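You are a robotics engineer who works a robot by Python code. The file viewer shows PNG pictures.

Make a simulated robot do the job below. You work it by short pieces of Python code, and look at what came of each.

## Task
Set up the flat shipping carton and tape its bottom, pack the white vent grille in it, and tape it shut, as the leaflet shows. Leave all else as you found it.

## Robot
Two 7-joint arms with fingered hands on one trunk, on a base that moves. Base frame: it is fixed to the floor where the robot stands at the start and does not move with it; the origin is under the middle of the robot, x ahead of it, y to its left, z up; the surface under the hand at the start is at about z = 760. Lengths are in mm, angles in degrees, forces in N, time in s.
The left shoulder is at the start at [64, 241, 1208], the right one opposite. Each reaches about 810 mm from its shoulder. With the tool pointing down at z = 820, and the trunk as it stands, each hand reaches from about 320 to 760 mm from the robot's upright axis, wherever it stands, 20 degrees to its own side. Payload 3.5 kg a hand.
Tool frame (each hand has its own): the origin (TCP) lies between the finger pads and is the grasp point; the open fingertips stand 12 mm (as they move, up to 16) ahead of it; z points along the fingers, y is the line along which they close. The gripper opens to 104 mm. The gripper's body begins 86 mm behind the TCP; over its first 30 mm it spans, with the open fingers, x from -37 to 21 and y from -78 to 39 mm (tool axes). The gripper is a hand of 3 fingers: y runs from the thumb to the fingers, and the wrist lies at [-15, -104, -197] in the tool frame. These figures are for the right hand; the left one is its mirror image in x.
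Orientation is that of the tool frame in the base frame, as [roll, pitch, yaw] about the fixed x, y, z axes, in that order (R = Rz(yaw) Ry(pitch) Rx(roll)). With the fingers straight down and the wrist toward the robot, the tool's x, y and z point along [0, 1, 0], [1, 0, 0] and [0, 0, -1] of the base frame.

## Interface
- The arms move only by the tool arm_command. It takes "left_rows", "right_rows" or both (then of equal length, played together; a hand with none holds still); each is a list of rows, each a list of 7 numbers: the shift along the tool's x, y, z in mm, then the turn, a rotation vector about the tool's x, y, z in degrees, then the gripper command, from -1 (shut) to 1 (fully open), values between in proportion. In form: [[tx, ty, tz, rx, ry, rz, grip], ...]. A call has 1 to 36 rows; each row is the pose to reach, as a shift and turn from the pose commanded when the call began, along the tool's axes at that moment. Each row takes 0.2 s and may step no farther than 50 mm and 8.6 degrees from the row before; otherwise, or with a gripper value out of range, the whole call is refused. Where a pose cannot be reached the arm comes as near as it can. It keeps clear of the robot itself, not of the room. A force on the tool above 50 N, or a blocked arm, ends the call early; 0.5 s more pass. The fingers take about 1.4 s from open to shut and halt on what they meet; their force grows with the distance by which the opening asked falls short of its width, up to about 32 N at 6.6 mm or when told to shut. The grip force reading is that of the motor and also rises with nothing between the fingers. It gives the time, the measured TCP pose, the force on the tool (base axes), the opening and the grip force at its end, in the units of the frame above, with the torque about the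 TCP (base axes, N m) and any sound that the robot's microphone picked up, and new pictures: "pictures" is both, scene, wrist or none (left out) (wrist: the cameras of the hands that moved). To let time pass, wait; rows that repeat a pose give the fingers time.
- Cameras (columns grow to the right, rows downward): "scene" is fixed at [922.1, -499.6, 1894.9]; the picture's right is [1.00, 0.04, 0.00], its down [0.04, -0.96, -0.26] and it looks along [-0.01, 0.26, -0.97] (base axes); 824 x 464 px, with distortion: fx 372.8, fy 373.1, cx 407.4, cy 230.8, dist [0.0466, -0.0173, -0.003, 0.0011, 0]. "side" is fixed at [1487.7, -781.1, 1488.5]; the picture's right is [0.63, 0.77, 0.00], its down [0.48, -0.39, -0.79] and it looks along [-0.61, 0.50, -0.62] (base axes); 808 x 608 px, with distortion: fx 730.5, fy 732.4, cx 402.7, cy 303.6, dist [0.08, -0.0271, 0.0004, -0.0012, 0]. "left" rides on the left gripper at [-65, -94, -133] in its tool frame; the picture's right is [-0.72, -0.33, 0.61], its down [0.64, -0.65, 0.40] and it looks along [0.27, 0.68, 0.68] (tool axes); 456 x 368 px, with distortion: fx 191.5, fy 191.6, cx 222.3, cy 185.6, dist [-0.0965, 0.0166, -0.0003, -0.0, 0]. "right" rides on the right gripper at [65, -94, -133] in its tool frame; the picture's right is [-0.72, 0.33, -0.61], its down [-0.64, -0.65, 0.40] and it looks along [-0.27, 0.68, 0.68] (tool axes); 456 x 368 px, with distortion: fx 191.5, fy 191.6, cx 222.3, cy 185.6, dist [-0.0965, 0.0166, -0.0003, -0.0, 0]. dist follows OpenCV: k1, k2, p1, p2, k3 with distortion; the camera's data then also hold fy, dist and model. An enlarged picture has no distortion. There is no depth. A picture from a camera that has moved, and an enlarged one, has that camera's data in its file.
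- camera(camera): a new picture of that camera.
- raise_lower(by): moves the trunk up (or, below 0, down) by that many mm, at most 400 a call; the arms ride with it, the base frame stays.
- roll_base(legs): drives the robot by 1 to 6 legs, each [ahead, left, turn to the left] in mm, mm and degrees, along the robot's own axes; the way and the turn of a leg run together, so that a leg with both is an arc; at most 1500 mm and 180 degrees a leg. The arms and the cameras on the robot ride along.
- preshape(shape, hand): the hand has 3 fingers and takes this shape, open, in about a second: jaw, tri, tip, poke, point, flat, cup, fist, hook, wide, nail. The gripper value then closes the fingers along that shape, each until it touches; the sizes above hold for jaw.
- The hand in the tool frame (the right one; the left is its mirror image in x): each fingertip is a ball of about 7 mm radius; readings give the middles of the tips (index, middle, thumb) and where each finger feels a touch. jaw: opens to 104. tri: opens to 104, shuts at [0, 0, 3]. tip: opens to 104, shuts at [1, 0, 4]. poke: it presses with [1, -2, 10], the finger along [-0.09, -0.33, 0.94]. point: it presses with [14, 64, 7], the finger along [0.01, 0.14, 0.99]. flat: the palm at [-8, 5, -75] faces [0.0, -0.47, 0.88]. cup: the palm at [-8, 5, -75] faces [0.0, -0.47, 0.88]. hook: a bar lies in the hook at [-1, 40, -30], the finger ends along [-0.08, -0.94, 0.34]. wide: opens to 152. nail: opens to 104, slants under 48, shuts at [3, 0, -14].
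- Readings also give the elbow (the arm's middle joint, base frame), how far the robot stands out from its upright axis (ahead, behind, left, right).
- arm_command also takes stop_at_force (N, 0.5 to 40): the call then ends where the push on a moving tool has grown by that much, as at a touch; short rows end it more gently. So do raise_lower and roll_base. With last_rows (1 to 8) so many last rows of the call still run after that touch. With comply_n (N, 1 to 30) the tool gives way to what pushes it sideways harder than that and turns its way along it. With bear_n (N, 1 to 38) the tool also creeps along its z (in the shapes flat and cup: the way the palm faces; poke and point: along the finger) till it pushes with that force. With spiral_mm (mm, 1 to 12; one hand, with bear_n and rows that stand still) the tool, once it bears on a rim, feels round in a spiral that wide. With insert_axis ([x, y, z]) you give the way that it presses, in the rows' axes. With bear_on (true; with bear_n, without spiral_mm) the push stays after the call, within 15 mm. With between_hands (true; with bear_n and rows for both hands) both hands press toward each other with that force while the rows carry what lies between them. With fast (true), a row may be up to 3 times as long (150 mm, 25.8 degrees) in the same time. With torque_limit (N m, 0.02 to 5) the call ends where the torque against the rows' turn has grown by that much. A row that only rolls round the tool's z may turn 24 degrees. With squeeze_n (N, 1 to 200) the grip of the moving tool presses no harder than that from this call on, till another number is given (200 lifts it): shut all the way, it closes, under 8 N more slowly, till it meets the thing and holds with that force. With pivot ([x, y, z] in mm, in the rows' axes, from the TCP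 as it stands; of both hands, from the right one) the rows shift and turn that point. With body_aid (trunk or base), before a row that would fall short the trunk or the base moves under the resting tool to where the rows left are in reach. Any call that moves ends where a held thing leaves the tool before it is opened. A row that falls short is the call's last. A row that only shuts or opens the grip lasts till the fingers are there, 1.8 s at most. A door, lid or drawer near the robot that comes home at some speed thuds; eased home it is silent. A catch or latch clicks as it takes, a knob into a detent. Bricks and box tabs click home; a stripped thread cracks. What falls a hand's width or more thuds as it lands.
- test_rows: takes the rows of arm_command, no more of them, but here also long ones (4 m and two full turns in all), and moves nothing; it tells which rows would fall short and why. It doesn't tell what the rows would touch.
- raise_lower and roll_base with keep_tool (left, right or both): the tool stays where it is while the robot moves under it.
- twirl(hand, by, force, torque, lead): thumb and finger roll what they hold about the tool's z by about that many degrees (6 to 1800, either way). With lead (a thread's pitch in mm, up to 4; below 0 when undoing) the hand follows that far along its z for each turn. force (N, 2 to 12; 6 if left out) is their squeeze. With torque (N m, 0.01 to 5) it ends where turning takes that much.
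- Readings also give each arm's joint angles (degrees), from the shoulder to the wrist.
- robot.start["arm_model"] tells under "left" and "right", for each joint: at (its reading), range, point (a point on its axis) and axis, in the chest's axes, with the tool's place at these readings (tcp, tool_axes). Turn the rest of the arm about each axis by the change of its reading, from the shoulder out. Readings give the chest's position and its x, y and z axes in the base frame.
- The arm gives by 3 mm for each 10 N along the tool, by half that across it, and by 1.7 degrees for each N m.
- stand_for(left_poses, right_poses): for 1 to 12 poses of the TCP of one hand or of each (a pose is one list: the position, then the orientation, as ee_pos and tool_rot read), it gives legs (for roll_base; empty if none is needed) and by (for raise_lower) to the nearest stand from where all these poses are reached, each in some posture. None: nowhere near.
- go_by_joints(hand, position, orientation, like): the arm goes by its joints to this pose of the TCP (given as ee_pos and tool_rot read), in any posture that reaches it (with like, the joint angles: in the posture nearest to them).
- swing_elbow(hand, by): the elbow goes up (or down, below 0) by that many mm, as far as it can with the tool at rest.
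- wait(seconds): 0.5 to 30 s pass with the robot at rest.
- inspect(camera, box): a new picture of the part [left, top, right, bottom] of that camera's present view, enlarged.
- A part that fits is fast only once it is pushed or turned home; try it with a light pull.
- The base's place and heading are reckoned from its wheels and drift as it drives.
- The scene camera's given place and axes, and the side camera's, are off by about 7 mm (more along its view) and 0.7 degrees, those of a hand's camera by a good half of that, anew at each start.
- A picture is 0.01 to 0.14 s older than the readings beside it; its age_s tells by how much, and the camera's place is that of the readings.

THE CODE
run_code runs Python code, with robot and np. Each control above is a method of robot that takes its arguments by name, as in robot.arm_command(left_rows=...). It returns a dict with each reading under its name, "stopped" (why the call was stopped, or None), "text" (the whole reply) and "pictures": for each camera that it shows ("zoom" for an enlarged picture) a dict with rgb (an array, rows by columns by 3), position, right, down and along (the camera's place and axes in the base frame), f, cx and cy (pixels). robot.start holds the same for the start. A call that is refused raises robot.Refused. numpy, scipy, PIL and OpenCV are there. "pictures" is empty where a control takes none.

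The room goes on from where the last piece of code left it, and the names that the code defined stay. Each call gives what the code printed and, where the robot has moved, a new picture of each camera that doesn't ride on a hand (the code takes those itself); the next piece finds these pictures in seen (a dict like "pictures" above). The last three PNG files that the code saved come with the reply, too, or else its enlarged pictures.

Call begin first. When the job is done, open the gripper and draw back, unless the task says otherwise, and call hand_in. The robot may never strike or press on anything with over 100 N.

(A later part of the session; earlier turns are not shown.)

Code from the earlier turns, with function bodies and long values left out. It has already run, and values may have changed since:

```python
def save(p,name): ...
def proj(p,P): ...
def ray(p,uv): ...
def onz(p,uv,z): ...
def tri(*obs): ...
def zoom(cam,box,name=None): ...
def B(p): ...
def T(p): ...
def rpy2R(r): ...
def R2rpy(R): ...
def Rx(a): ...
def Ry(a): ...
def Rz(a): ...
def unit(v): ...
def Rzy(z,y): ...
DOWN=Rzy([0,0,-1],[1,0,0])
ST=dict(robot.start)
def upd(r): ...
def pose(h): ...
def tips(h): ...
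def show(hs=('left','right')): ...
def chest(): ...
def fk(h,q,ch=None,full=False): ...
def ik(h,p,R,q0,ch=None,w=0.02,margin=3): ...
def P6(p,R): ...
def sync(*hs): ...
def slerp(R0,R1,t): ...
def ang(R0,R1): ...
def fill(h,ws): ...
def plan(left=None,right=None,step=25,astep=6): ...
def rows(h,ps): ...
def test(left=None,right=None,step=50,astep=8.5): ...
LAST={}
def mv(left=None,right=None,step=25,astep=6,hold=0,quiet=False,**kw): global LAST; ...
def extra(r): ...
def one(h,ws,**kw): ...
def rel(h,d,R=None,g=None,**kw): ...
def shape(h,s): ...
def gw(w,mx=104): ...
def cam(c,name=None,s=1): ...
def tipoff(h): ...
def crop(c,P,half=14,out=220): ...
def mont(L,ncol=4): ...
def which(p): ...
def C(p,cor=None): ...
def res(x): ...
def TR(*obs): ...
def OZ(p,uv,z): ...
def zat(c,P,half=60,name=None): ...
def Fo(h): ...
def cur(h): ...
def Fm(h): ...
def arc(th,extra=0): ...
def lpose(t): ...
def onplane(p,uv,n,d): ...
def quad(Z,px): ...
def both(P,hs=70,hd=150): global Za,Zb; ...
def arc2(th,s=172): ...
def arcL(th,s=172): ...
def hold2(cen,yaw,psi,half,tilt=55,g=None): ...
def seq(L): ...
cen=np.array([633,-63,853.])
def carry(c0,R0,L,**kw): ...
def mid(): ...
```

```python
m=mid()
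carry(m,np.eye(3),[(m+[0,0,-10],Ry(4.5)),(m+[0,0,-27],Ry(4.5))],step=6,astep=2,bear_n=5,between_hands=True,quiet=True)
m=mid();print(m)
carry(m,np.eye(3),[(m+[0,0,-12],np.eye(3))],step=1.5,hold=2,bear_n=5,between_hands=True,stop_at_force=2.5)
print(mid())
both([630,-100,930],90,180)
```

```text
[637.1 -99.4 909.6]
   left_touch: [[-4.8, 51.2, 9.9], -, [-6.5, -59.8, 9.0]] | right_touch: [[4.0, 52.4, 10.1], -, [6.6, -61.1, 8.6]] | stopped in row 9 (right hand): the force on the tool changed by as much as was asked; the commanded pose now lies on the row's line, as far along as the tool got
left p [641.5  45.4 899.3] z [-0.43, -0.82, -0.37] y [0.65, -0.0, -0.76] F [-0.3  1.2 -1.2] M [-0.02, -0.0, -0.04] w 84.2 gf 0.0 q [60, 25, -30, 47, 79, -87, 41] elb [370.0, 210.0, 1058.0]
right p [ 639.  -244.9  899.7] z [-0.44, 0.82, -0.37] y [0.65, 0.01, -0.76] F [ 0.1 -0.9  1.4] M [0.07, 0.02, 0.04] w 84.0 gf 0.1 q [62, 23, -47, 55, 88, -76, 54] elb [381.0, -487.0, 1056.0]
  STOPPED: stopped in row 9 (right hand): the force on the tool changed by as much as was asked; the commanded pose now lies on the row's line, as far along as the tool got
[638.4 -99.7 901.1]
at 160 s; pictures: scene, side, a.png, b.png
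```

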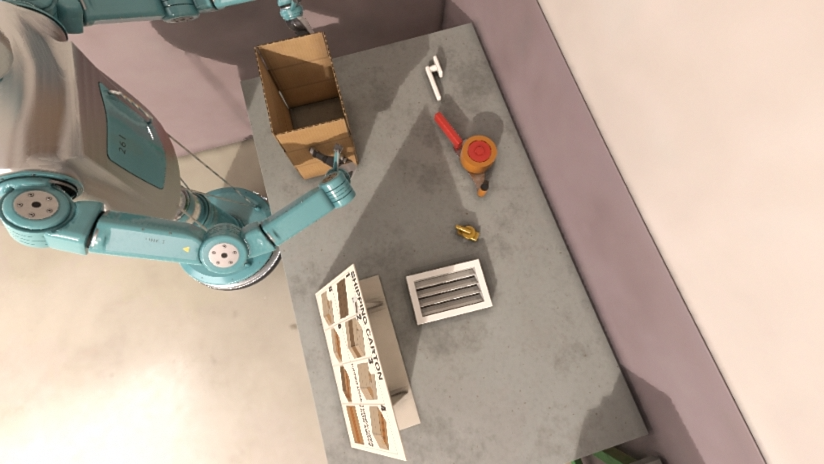

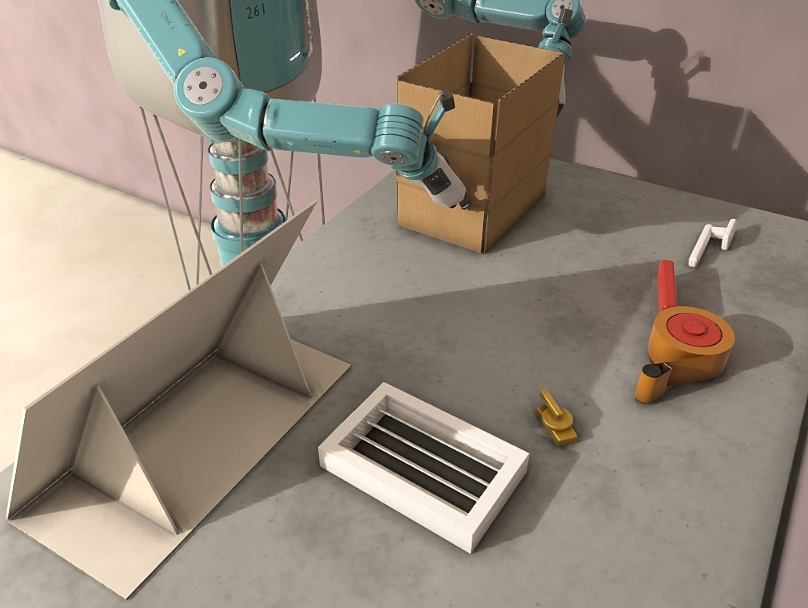

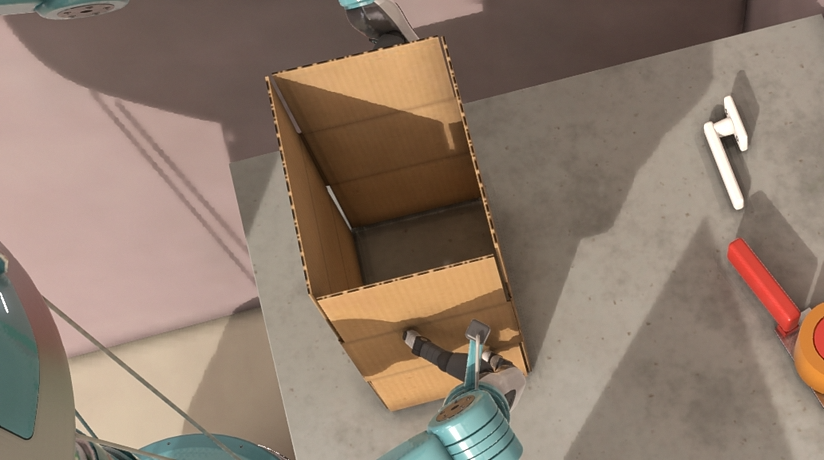

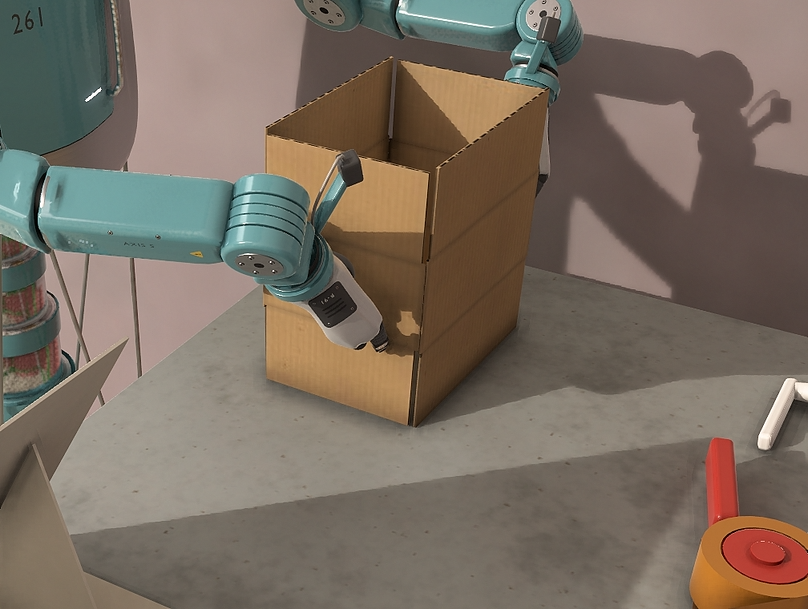

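```python
sync()
for i in range(3):
    mv(left=([641,85,905],),right=([640,-285,905],),step=8,quiet=True)
    if not LAST['stopped']:break
shape('left','poke');shape('right','poke')
def Rin(h,yaw,tilt): return Rz(yaw if h=='right' else -yaw)@Ry(-tilt)@DOWN
def tipat(h,P,R,g=None,i=0): return (np.array(P,float)-R@np.array(ST[h+'_fingertips'][i]),R,g)
w=dict(left=tipat('left',[640,80,1020],Rin('left',60,35)),right=tipat('right',[640,-280,1020],Rin('right',60,35)))
print(test(**w).split('\n')[0]);mv(**w)
both([630,-100,950],90,180)
```

```text
every row is in reach
left p [ 641.8   81.8 1024.1] z [0.28, -0.5, -0.82] y [0.41, -0.71, 0.57] F [ 0.6 -0.2 -0.1] M [-0.01, -0.02, 0.02] w 0.2 gf 0.0 q [42, 36, -9, 86, 95, -70, -51] elb [297.0, 269.0, 1020.0]
right p [ 638.9 -287.6 1019.7] z [0.29, 0.49, -0.82] y [0.41, 0.71, 0.57] F [-0.9  0.1 -0.6] M [-0.02, -0.0, 0.0] w 0.1 gf 0.0 q [47, 40, -30, 95, 94, -50, -40] elb [305.0, -571.0, 1043.0]
at 172 s; pictures: scene, side, a.png, b.png
```

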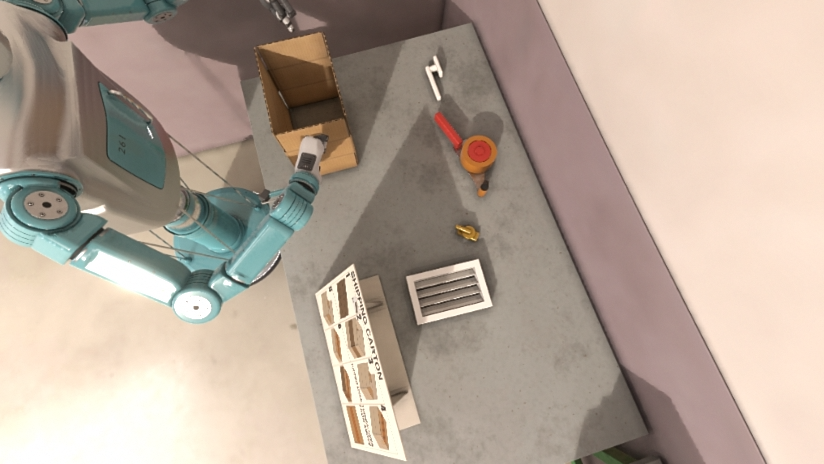

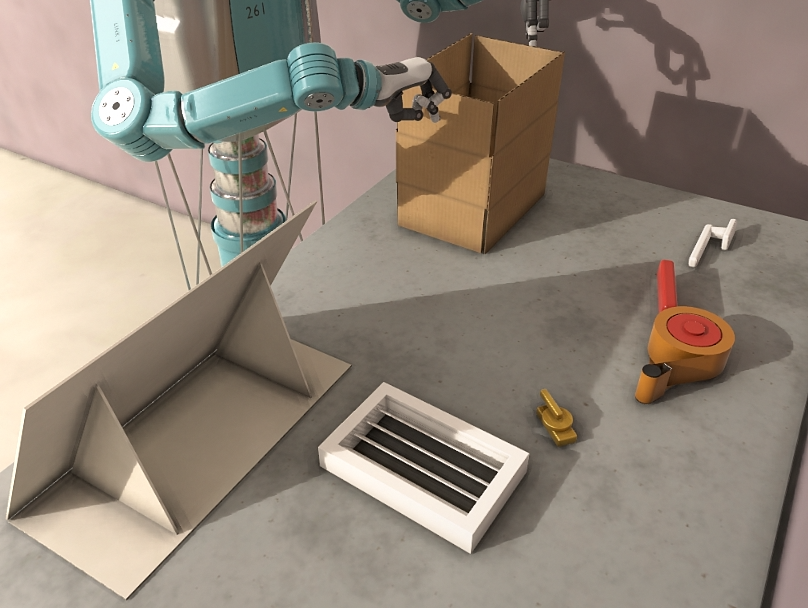

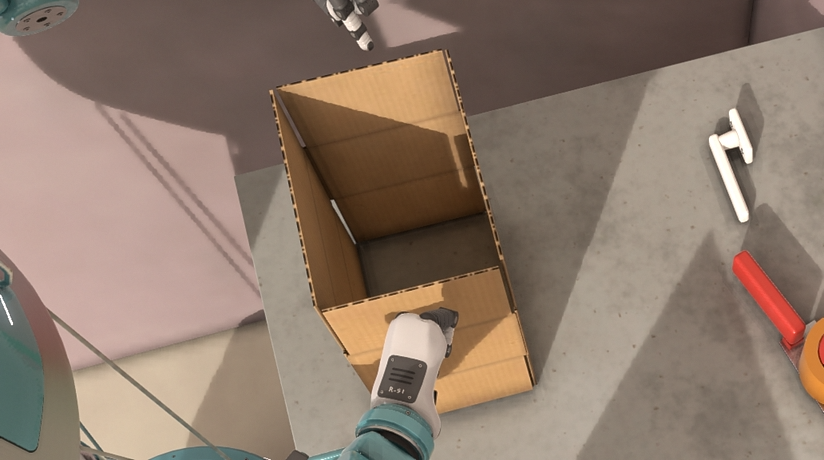

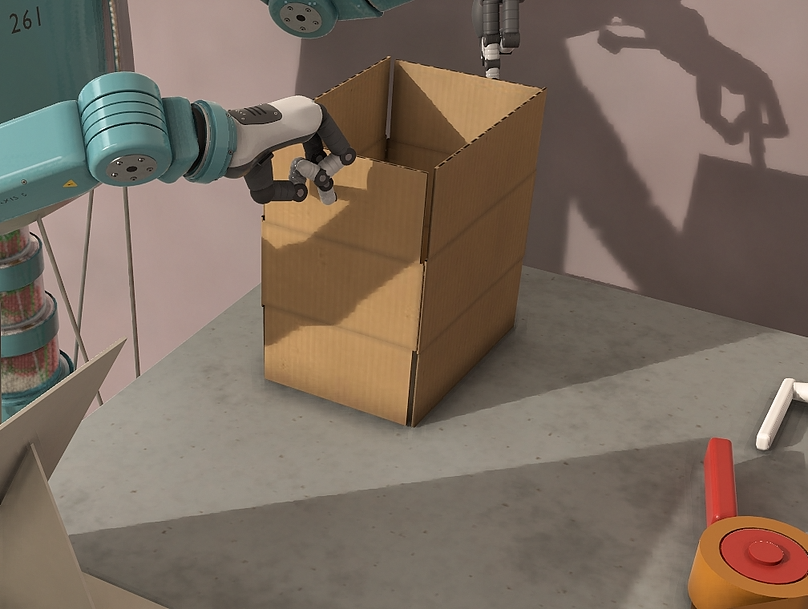

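```python
pp={}
for n,a,b in [('longNL',(272,90),(388,57)),('longFL',(449,50),(545,88)),('longFR',(503,258),(434,167)),('shortL_n',(276,87),(397,60)),('shortL_f',(443,50),(541,88)),('shortR_f',(498,268),(426,174)),('botFR',(535,384),(414,426)),('hingeFR',(517,312),(424,261)),('hingeFRlow',(526,356),(415,351)),('hingeNR',(345,354),(263,217))]:
    pp[n],e=TR((Za,a),(Zb,b));print(n,pp[n],e)
for n,a in [('longNR',(316,305)),('shortR_n',(324,310))]: print(n,OZ(Za,a,1044))
```

```text
longNL [ 537.6   29.8 1041.6] [0.9, 0.9]
longFL [ 723.    26.3 1042.6] [0.9, 0.9]
longFR [ 716.4 -228.1 1045.3] [1.1, 1.1]
shortL_n [ 542.5   39.1 1036. ] [0.9, 0.9]
shortL_f [ 717.1   30.3 1040.2] [0.8, 0.8]
shortR_f [ 709.9 -232.1 1038.4] [0.1, 0.1]
botFR [ 715.7 -225.1  759.5] [1.0, 1.0]
hingeFR [ 716.5 -235.   954.4] [0.1, 0.1]
hingeFRlow [ 714.  -234.4  854.6] [0.8, 0.8]
hingeNR [ 532.4 -229.2  951.9] [1.1, 1.1]
longNR [ 533.1 -225.2 1044. ]
shortR_n [ 539.3 -232.6 1044. ]
at 172 s; pictures: none, as the robot has not moved
```

```python
BX=dict(c=np.array([627.5,-99.5,0]),yaw=-1.1)
def bp(x,y,z): return BX['c']+Rz(BX['yaw'])@np.array([x,y,z],float)
def sflap(phi,zh,r=62,off=10,dx=0,tilts=(35,8)):
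    o={};f=np.radians(phi)
    for h,s in(('left',1),('right',-1)):
        inw=r*np.sin(f)-off*np.cos(f);up=r*np.cos(f)+off*np.sin(f)
        t=np.interp(phi,[0,110],tilts)
        o[h]=tipat(h,bp(dx,s*(131.5-inw),zh+up),Rz(BX['yaw'])@Rin(h,65,t))
    return o
L=[sflap(p,950) for p in(-15,0,15,30,45,60,75,90,105,120)]
print(test(**seq(L)))
mv(**seq(L[:4]),step=8,hold=3);print(Fm('left'),Fm('right'))
both([630,-100,950],90,180)
```

```text
every row is in reach
left fingertips at the last pose, as now bent (base frame): [[604.0, 182.0, 928.0], [604.0, 198.0, 977.0], [593.0, 186.0, 971.0]]
right fingertips at the last pose, as now bent (base frame): [[647.0, 43.0, 930.0], [657.0, 29.0, 979.0], [642.0, 33.0, 973.0]]
   left_touch: [[-5.5, 3.3, 10.9], -, -] | right_touch: [[4.9, 2.8, 10.5], -, -]
left p [ 631.9   15.  1011.8] z [0.19, -0.41, -0.89] y [0.37, -0.81, 0.46] F [-0.7  5.8  0. ] M [0.05, 0.02, -0.04] w 0.2 gf 0.0 q [47, 33, -20, 90, 88, -70, -44] elb [321.0, 247.0, 1028.0]
right p [ 626.4 -214.5 1011.6] z [0.2, 0.41, -0.89] y [0.39, 0.79, 0.46] F [-0.3 -4.7  1.3] M [-0.04, 0.0, 0.02] w 0.1 gf 0.0 q [55, 34, -41, 96, 83, -52, -27] elb [341.0, -543.0, 1050.0]
[-0.2  5.5  0.3] [-0.1 -5.   1.1]
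at 176 s; pictures: scene, side, a.png, b.png
```

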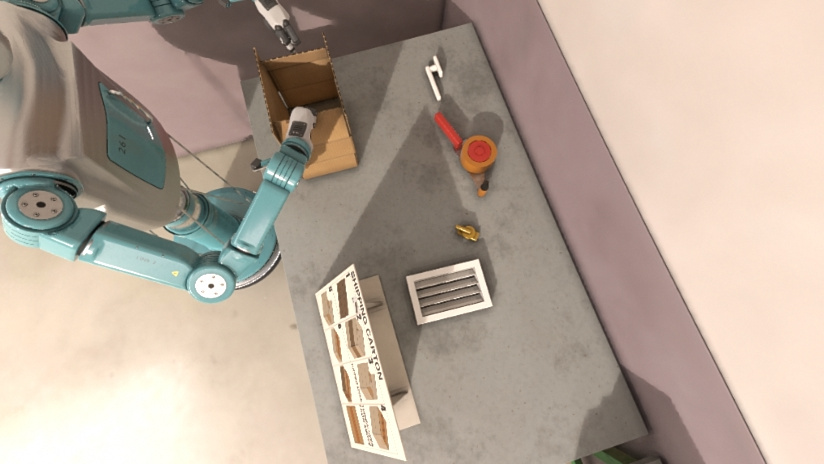

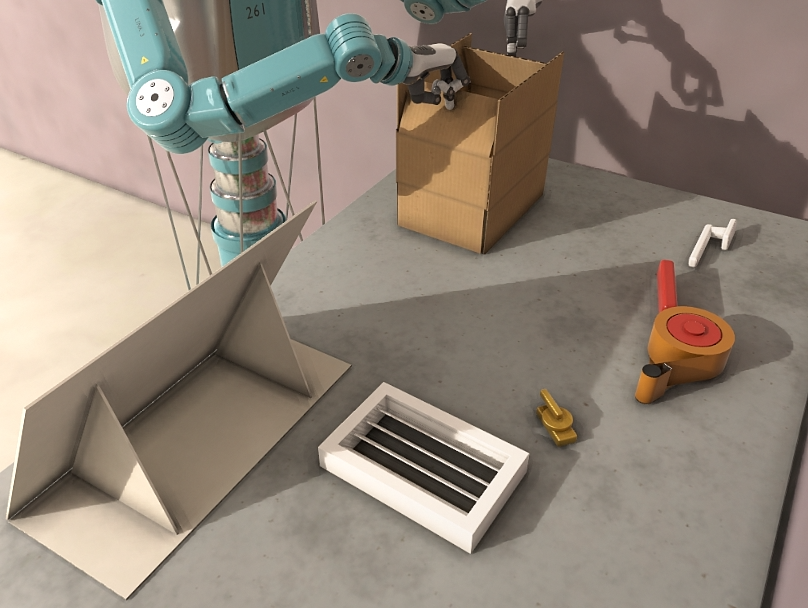

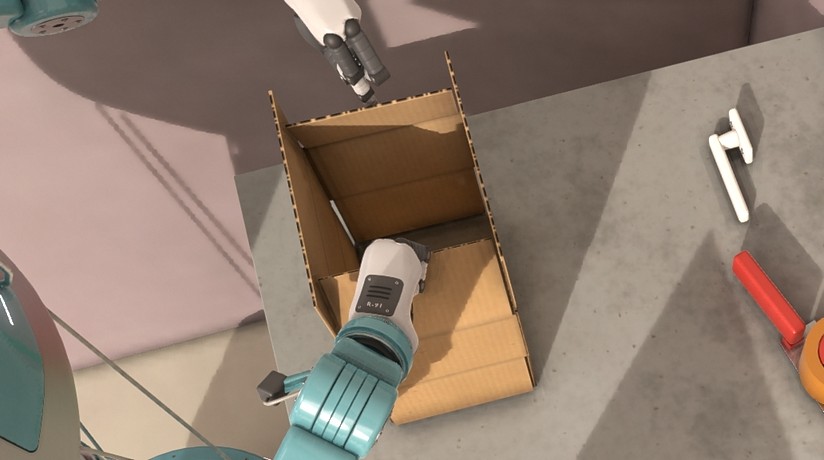

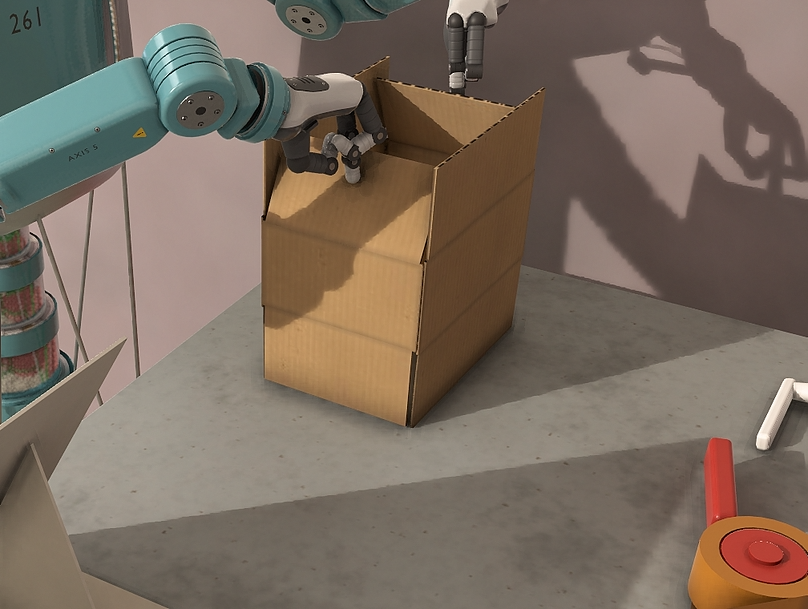

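```python
mv(**seq(L[4:8]),step=8,hold=3,stop_at_force=12);print(Fm('left'),Fm('right'))
if not LAST['stopped']:
    mv(**seq([sflap(p,950) for p in(97,105)]),step=3,hold=3,stop_at_force=6);print(Fm('left'),Fm('right'))
both([630,-100,950],90,180)
```

```text
left_touch: [[-3.7, 7.3, 10.9], -, -] | right_touch: [[4.5, 4.7, 11.1], -, -]
left p [629.1 -27.9 965.4] z [0.09, -0.21, -0.97] y [0.4, -0.89, 0.22] F [ 0.8 -0.3  2. ] M [-0.05, 0.03, -0.03] w 0.2 gf 0.0 q [53, 28, -32, 88, 75, -73, -34] elb [348.0, 221.0, 1035.0]
right p [ 626.  -173.4  966.8] z [0.09, 0.21, -0.97] y [0.43, 0.87, 0.23] F [-0.1  1.   2.5] M [0.07, 0.02, 0.01] w 0.1 gf 0.1 q [62, 25, -51, 89, 71, -60, -18] elb [376.0, -489.0, 1061.0]
[0.1 0.9 2.9] [-0.2 -0.   2.9]
   left_touch: [[-1.8, -0.9, 8.4], -, -] | right_touch: [[8.1, -11.3, 5.5], -, -]
left p [630.9 -27.1 946.2] z [0.07, -0.14, -0.99] y [0.4, -0.9, 0.16] F [ 0.4 -1.5  3. ] M [-0.04, -0.02, 0.02] w 0.2 gf 0.0 q [54, 27, -34, 86, 72, -74, -34] elb [352.0, 218.0, 1035.0]
right p [ 624.2 -171.5  951.4] z [0.07, 0.15, -0.99] y [0.43, 0.89, 0.16] F [-0.6  1.6  1.7] M [-0.01, 0.03, -0.03] w 0.1 gf 0.0 q [63, 23, -53, 87, 69, -62, -17] elb [381.0, -487.0, 1063.0]
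[ 0.1 -1.3  3. ] [0.4 1.3 2.8]
at 183 s; pictures: scene, side, a.png, b.png
```

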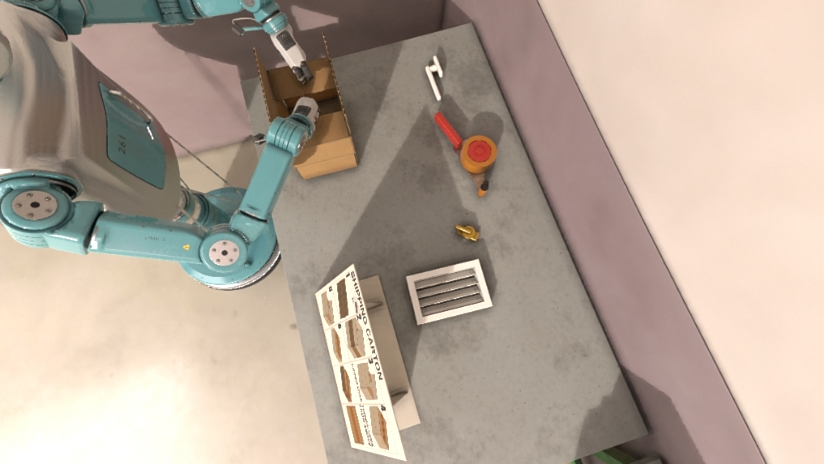

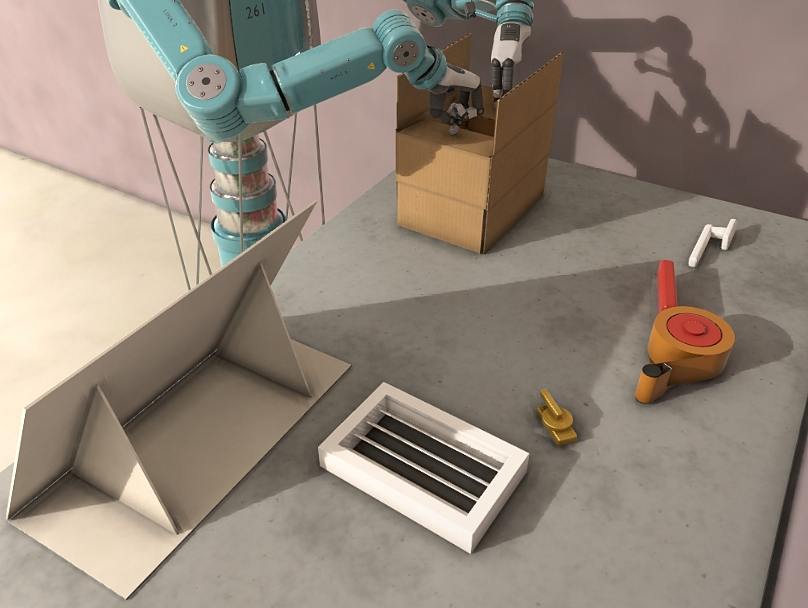

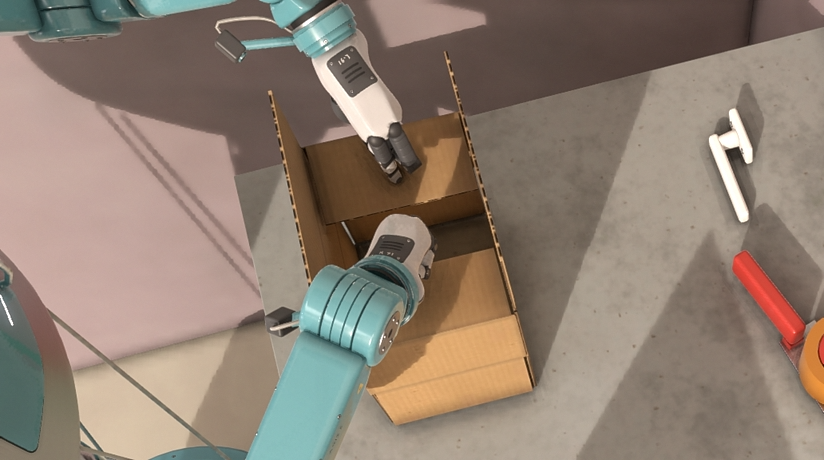

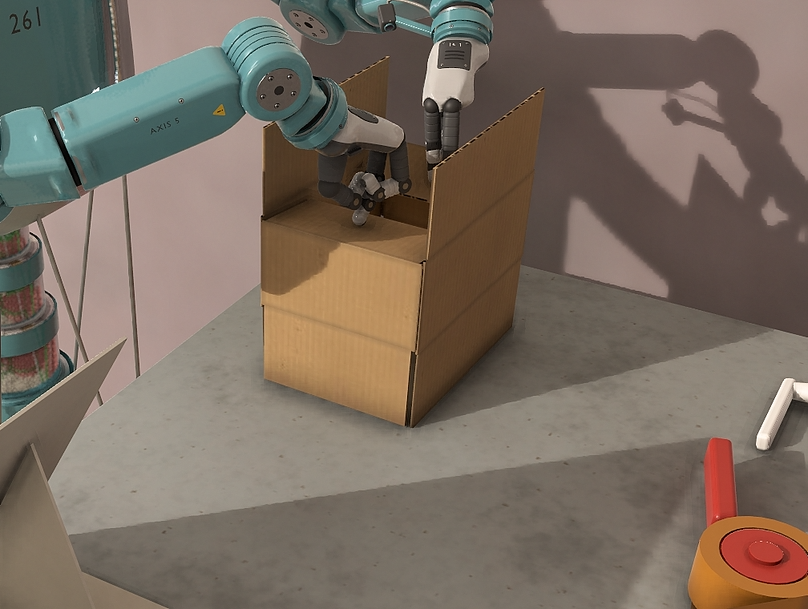

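```python
print(tips('left')[0],tips('right')[0])
sync()
mv(left=(pose('left')[0]+[0,25,75],),right=(pose('right')[0]+[0,-25,75],),step=10,hold=3)
print(ST['left_fingertips'],ST['right_fingertips'])
both([630,-100,950],70,130)
```

```text
[629.1 -27.6 942.8] [ 615.5 -179.9  952.7]
left p [ 632.1   -1.5 1020.9] z [0.07, -0.14, -0.99] y [0.4, -0.9, 0.16] F [-0.4 -0.1 -0.4] M [-0.02, 0.01, 0.0] w 0.2 gf 0.1 q [61, 30, -31, 88, 76, -82, -31] elb [365.0, 235.0, 1068.0]
right p [ 625.3 -198.4 1023.9] z [0.07, 0.15, -0.99] y [0.44, 0.88, 0.16] F [-0.1 -0.9 -0.4] M [0.0, 0.0, 0.01] w 0.1 gf 0.0 q [69, 26, -49, 90, 74, -70, -14] elb [389.0, -502.0, 1095.0]
[[-2.2, -0.2, 2.6], [9.2, -2.7, -46.4], [-5.3, -4.2, -40.8]] [[2.4, -0.5, 3.6], [-8.8, -4.5, -47.2], [5.8, -2.7, -41.1]]
at 185 s; pictures: scene, side, a.png, b.png
```

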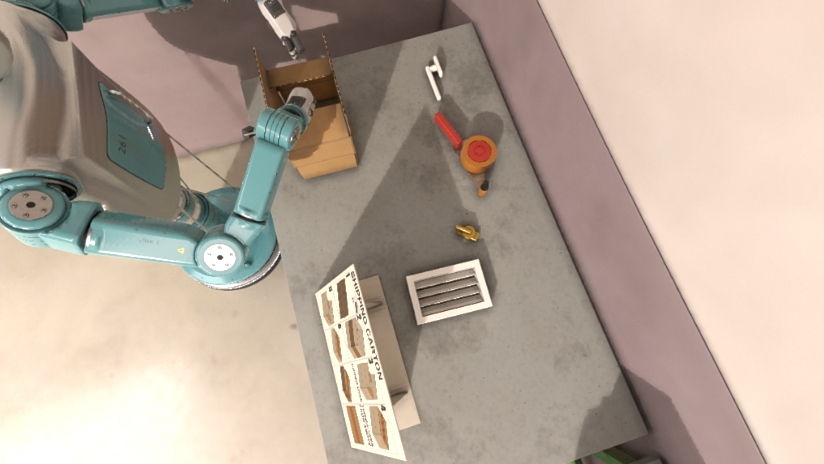

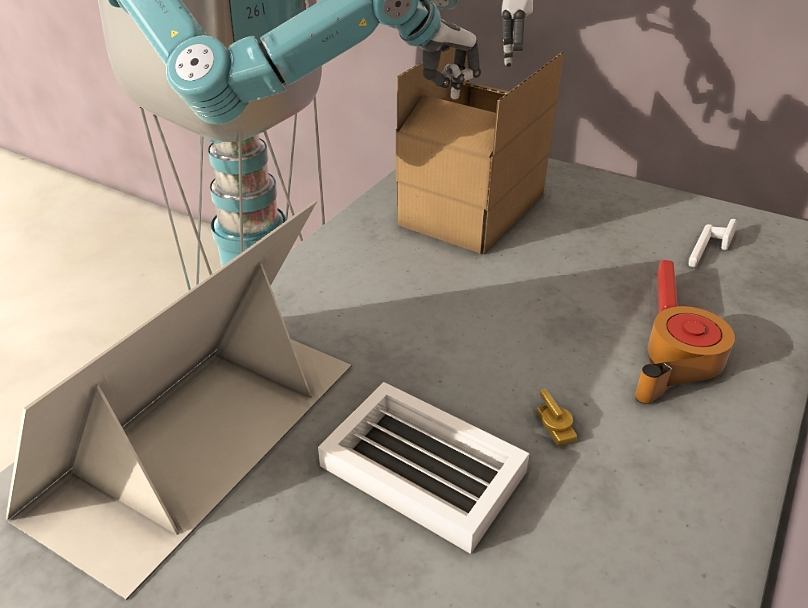

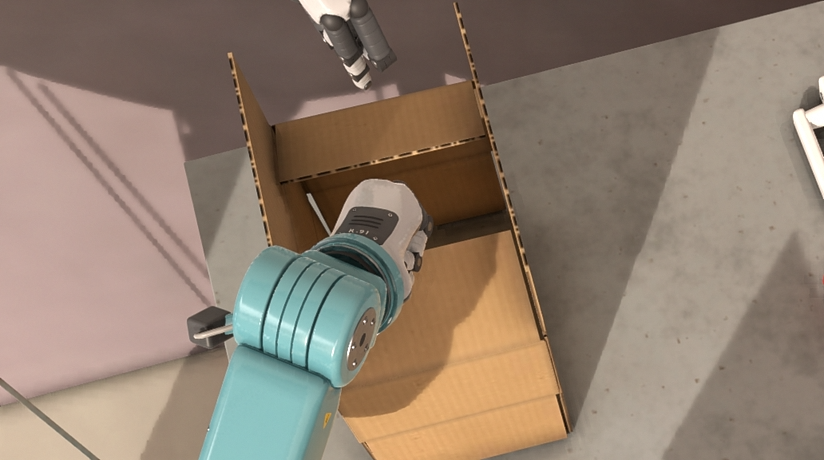

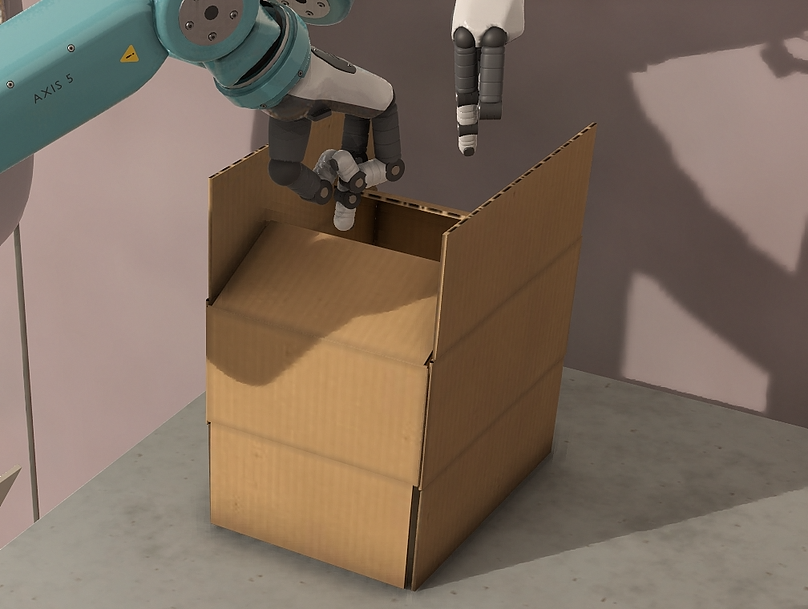

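```python
def loc(P): return Rz(BX['yaw']).T@(P-BX['c'])
def onx(Z,uv,x):
    n=Rz(BX['yaw'])[:,0];return loc(onplane(Z,uv,n,n@BX['c']+x))
for n,Z,uv,x in [('R near',Zb,(268,221),-87),('R far',Za,(511,230),87),('L near',Za,(281,183),-87),('L far',Za,(486,136),87),('L near s',Zb,(362,193),-87)]:
    p=onx(Z,uv,x);print(n,p,np.degrees(np.arctan2(131.5-abs(p[1]),p[2]-950)),np.hypot(131.5-abs(p[1]),p[2]-950))
```

```text
R near [-87.  -55.5 988.3] 63.22420565004992 85.09792318057443
R far [  87.  -131.3 1103.8] 0.06459330555204207 153.81666425286517
L near [-87.   42.8 986.9] 67.42365915952338 96.10651234306096
L far [  87.   -55.5 1109.9] 25.42988218668983 177.05705035774753
L near s [-87.   94.2 960.6] 74.1912798174201 38.75003689359942
at 185 s; pictures: none, as the robot has not moved
```

```python
mv(left=(pose('left')[0]+[0,15,40],),right=(pose('right')[0]+[0,-15,40],),quiet=True)
shape('left','jaw');shape('right','jaw')
mv(left=(None,None,-1),right=(None,None,-1),hold=1)
print(ST['left_fingertips'],ST['right_fingertips'])
def sflap(phi,zh,r=62,off=11,dx=0,tilts=(35,8),yaw=65):
    o={};f=np.radians(phi)
    for h,s in(('left',1),('right',-1)):
        inw=r*np.sin(f)-off*np.cos(f);up=r*np.cos(f)+off*np.sin(f)
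        t=np.interp(phi,[0,110,130],tilts+(0,))
        R=Rz(BX['yaw'])@Rin(h,yaw,t)
        n=Rz(BX['yaw'])@np.array([0,-s*np.cos(f),-np.sin(f)])  # into the flap
        tp=np.array(ST[h+'_fingertips'])@R.T
        c=tp.mean(0);d=((tp-c)@n).max()
        o[h]=(bp(dx,s*(131.5-inw),zh+up)-c-d*n,R,None)
    return o
L=[sflap(p,950,r=66) for p in(50,65,80,95,105,115,125)]
print(test(**seq(L)).split('\n')[0])
mv(**seq(L[:1]),quiet=True)
mv(**seq(L[1:]),step=6,hold=10,stop_at_force=10);print(Fm('left'),Fm('right'));print(tips('left'),tips('right'))
zat('side',[630,-100,950],130,'c.png')
mv(**seq([sflap(p,950,r=66) for p in(110,90,70,50)]),step=10,quiet=True)
both([630,-100,950],70,130)
```

```text
left p [ 632.5   16.  1060.6] z [0.07, -0.14, -0.99] y [0.4, -0.9, 0.16] F [0.1 0.5 0.6] M [0.01, -0.0, 0.0] w 0.2 gf 32.7 q [65, 31, -29, 87, 79, -86, -30] elb [374.0, 238.0, 1087.0]
right p [ 626.4 -213.3 1062. ] z [0.07, 0.15, -0.99] y [0.43, 0.89, 0.16] F [0.7 0.4 0.4] M [-0.03, 0.02, -0.01] w 23.2 gf 0.0 q [73, 28, -47, 91, 78, -74, -14] elb [395.0, -508.0, 1112.0]
[[-7.3, 1.5, 3.6], [12.4, -0.7, 2.4], [1.0, 0.3, 0.1]] [[5.7, 54.8, 4.8], [-11.3, 3.0, 3.4], [0.0, -6.4, 2.9]]
every row is in reach
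left p [623.7 -29.9 929. ] z [0.02, -0.03, -1.0] y [0.4, -0.92, 0.04] F [0.2 0.  3.6] M [0.01, -0.08, -0.02] w 0.2 gf 32.2 q [56, 25, -38, 85, 67, -78, -31] elb [359.0, 206.0, 1037.0]
right p [ 618.5 -178.3  939. ] z [0.02, 0.04, -1.0] y [0.44, 0.9, 0.04] F [ 0.2 -0.8  3.1] M [-0.03, -0.09, 0.01] w 0.0 gf 32.1 q [65, 21, -54, 85, 66, -69, -15] elb [387.0, -474.0, 1068.0]
[ 0.5 -0.5  3.8] [0.2 0.1 4.3]
[[616.9 -31.4 927.1]
 [633.6 -27.4 927.8]
 [625.8 -31.3 929.2]] [[ 612.3 -176.   937. ]
 [ 629.4 -183.3  936.7]
 [ 620.9 -180.   937.6]]
at 205 s; pictures: scene, side, c.png, a.png, b.png
```

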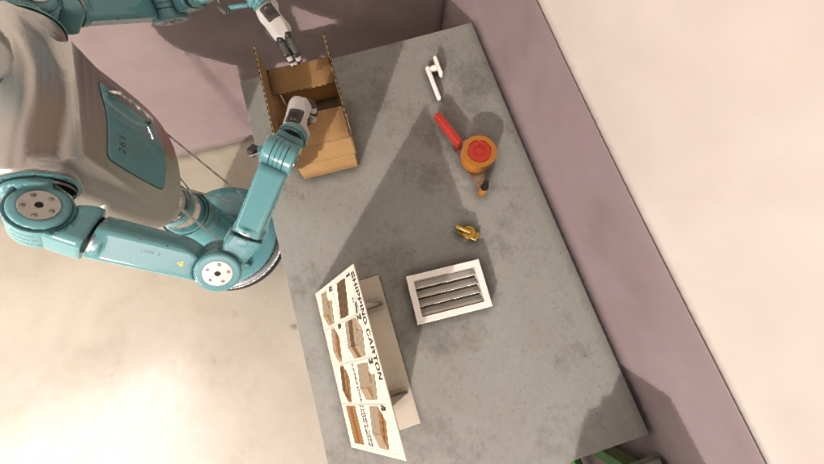

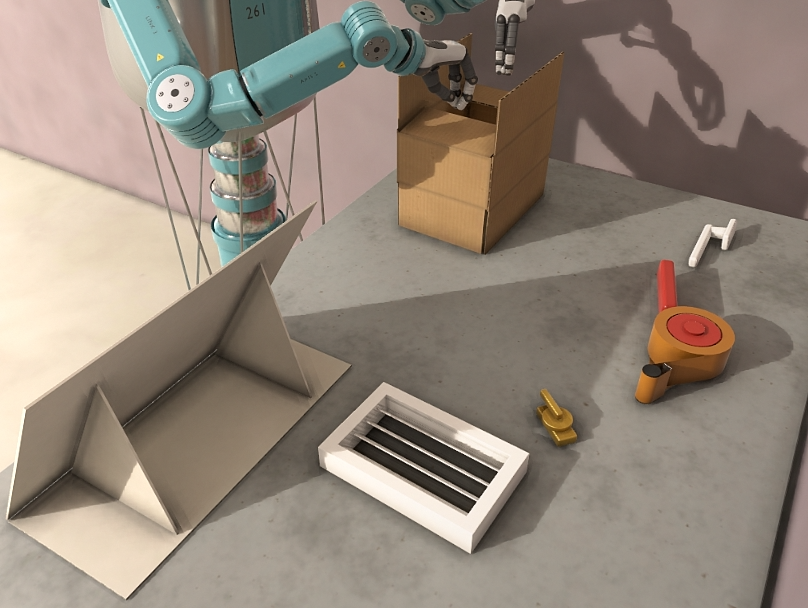

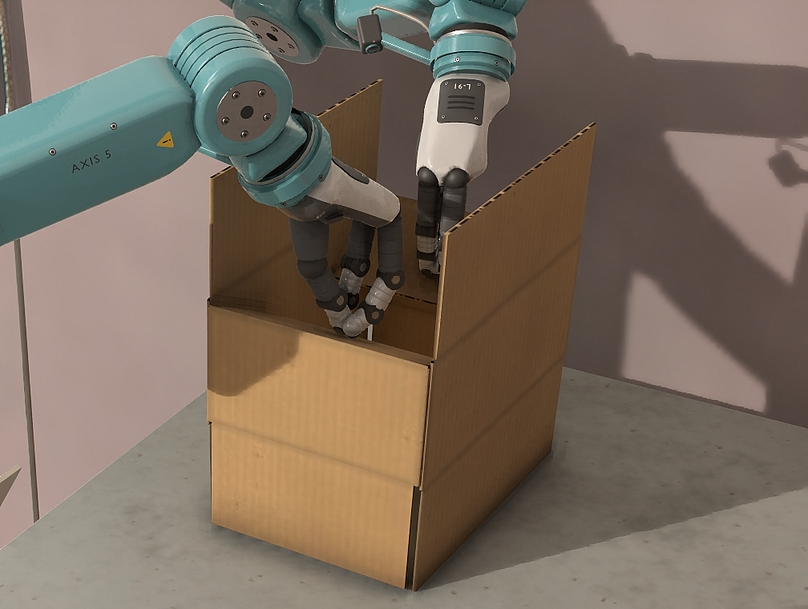

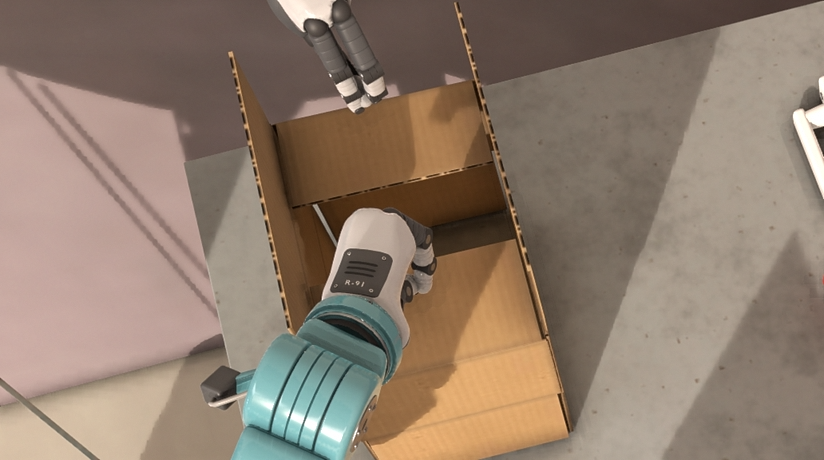

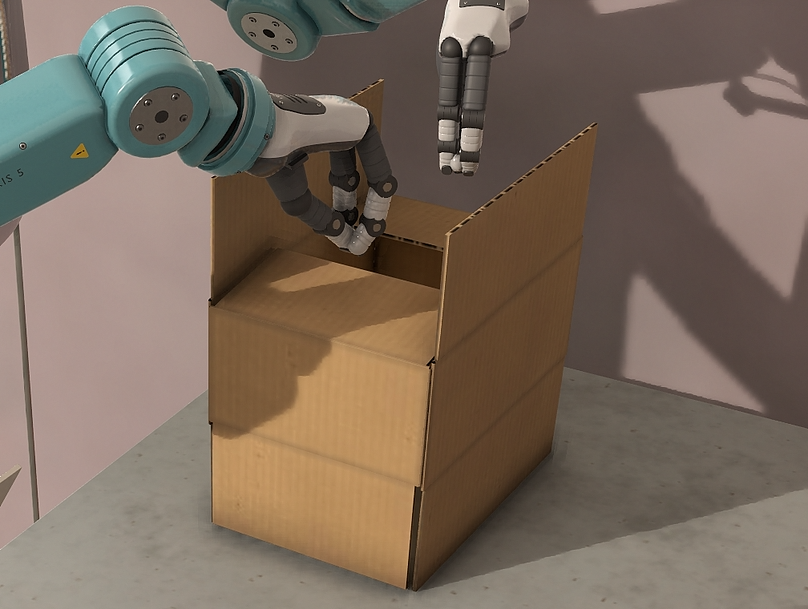

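```python
def fl(n,Z,uv,x,zh=950):
    p=onx(Z,uv,x);print(n,p,round(np.degrees(np.arctan2(131.5-abs(p[1]),p[2]-zh)),1),round(np.hypot(131.5-abs(p[1]),p[2]-zh),1))
fl('R',Zb,(274,249),-86);fl('L',Za,(294,207),-86);fl('Ls',Zb,(384,235),-86)
L=[sflap(p,950,r=64,off=10.5) for p in(70,90,105,115,123,129)]
mv(**seq(L),step=6,hold=5,stop_at_force=10);print(Fm('left'),Fm('right'));print(tips('left'),tips('right'))
mv(**seq([sflap(p,950,r=66) for p in(110,90,70,50)]),step=10,quiet=True)
mv(left=(pose('left')[0]+[0,70,20],),right=(pose('right')[0]+[-20,-110,40],),quiet=True)
both([630,-100,950],70,130)
```

```text
R [-86.  -47.4 963.6] 80.8 85.2
L [-86.   38.2 960.1] 83.8 93.9
Ls [-86.  137.1 909.7] -172.1 40.6
left p [627.  -28.8 921. ] z [0.0, -0.01, -1.0] y [0.41, -0.91, 0.01] F [-0.1 -3.7  2.2] M [0.01, -0.01, -0.03] w 0.2 gf 5.2 q [56, 24, -39, 82, 67, -78, -32] elb [361.0, 202.0, 1041.0]
right p [ 626.2 -171.7  922.6] z [0.0, 0.01, -1.0] y [0.44, 0.9, 0.01] F [-0.9  2.4  2.5] M [0.02, -0.04, 0.02] w 0.0 gf 4.9 q [66, 19, -56, 80, 67, -68, -17] elb [396.0, -459.0, 1065.0]
[-0.7 -2.3  2.6] [0.2 2.3 3. ]
[[621.6 -29.9 917.9]
 [638.7 -24.4 917.6]
 [630.1 -27.3 920.4]] [[ 619.9 -169.4  920.6]
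 [ 636.9 -175.4  918.5]
 [ 625.7 -176.3  920.6]]
at 215 s; pictures: scene, side, a.png, b.png
```

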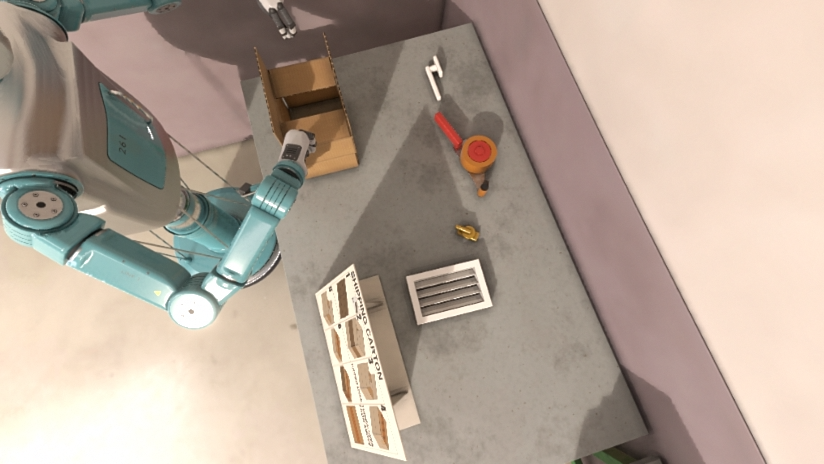

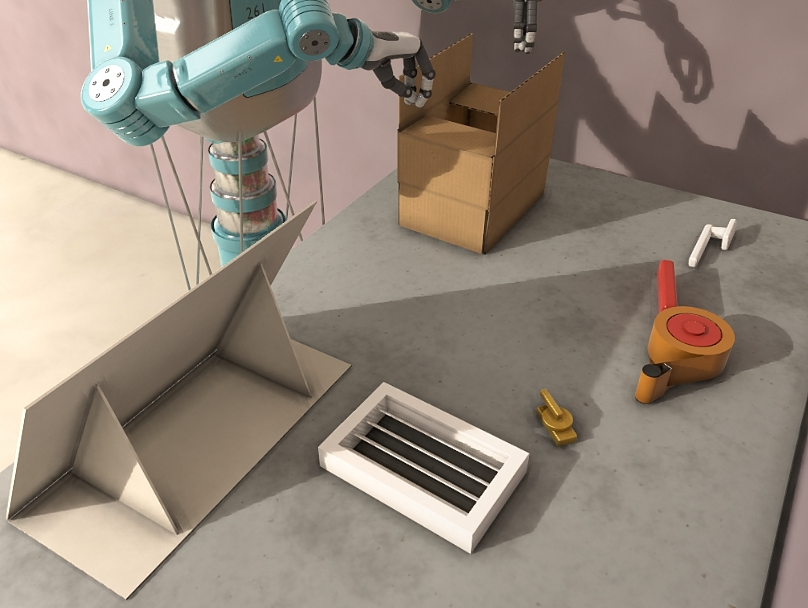

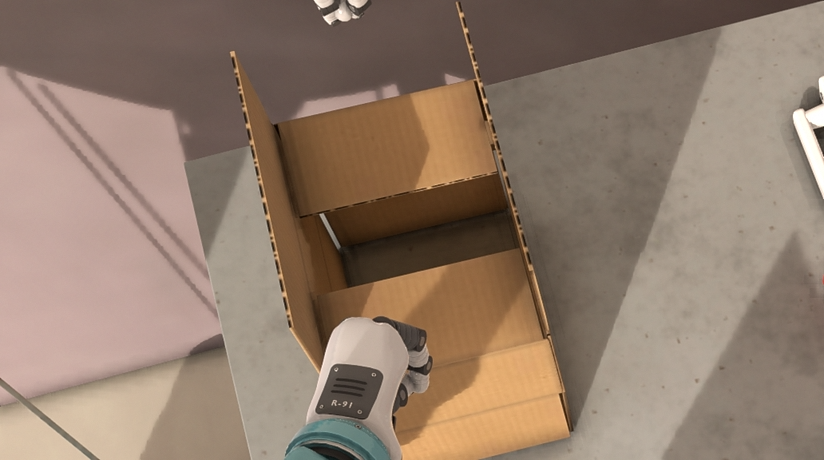

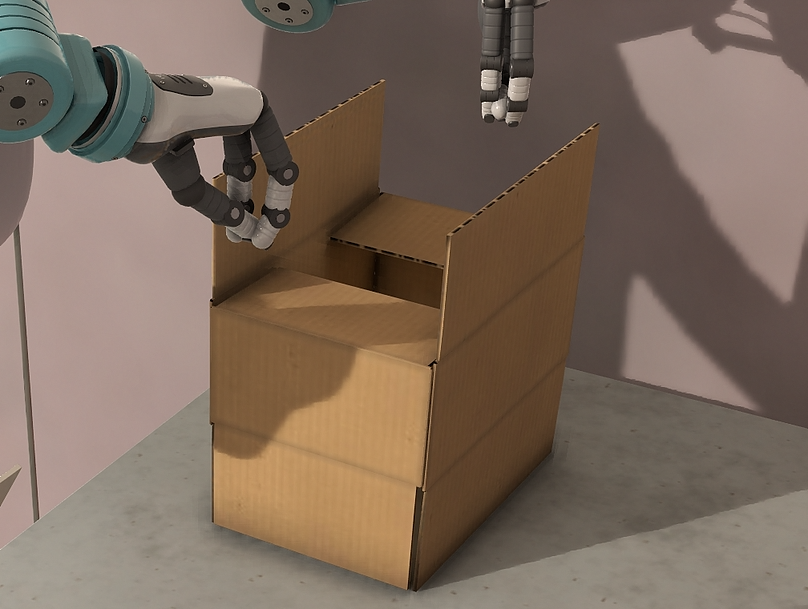

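```python
fl('R',Zb,(276,267),-84);fl('L',Za,(300,217),-84)
for n,a,b in [('longNL',(234,52),(384,80)),('longFL',(461,2),(598,124)),('botFR',(571,431),(418,590)),('hingeFR',(548,338),(433,364))]: print(n,loc(TR((Za,a),(Zb,b))[0]))
BX['c']=np.array([629,-99.5,0])
TIPC=np.array([0,1,3.])
def lflap(phi,zh,r=68,off=12,dy=12,yaw=80,tilt=25,lean=(20,10)):
    o={};f=np.radians(phi)
    for h,s in(('left',1),('right',-1)):
        inw=r*np.sin(f)-off*np.cos(f);up=r*np.cos(f)+off*np.sin(f)
        R=Rz(BX['yaw'])@Ry(s*np.interp(phi,[0,90],lean))@Rin(h,yaw,tilt)
        n=Rz(BX['yaw'])@np.array([-s*np.cos(f),0,-np.sin(f)])
        d=abs(9*R[:,0]@n)
        o[h]=(bp(s*(91.5-inw),s*dy,zh+up)-R@TIPC-(d-1.5)*n,R,None)
    return o
L=[lflap(p,953.5) for p in(-15,0,15,30,45,60,75,90)]
pre={h:(L[0][h][0]+[0,0,70],L[0][h][1],None) for h in L[0]}
pre0={h:(pose(h)[0]*[1,1,0]+[0,0,1085],None,None) for h in L[0]}
print(test(**seq([pre0,pre]+L)))
```

```text
R [-84.  -47.1 949.4] 90.4 84.4
L [-84.   31.8 954.2] 87.6 99.8
longNL [ -90.4  127.8 1042.1]
longFL [  94.3  126.7 1042.5]
botFR [  92.  -125.3  759.2]
hingeFR [  93.  -133.3  952.4]
left hand would fall short: row 6, 7, 8, 9, 10, 11, 12 (row 6: the arm is stretched; short by 28.0 mm and 3.0 degrees; another posture of the arm reaches the last pose; with body_aid the robot looks for a place from which the rows are in reach)
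left fingertips at the last pose, as now bent (base frame): [[636.0, 131.0, 966.0], [656.0, 133.0, 964.0], [648.0, 129.0, 970.0]]
right fingertips at the last pose, as now bent (base frame): [[607.0, 89.0, 965.0], [622.0, 100.0, 969.0], [614.0, 94.0, 971.0]]
at 215 s; pictures: scene, side
```

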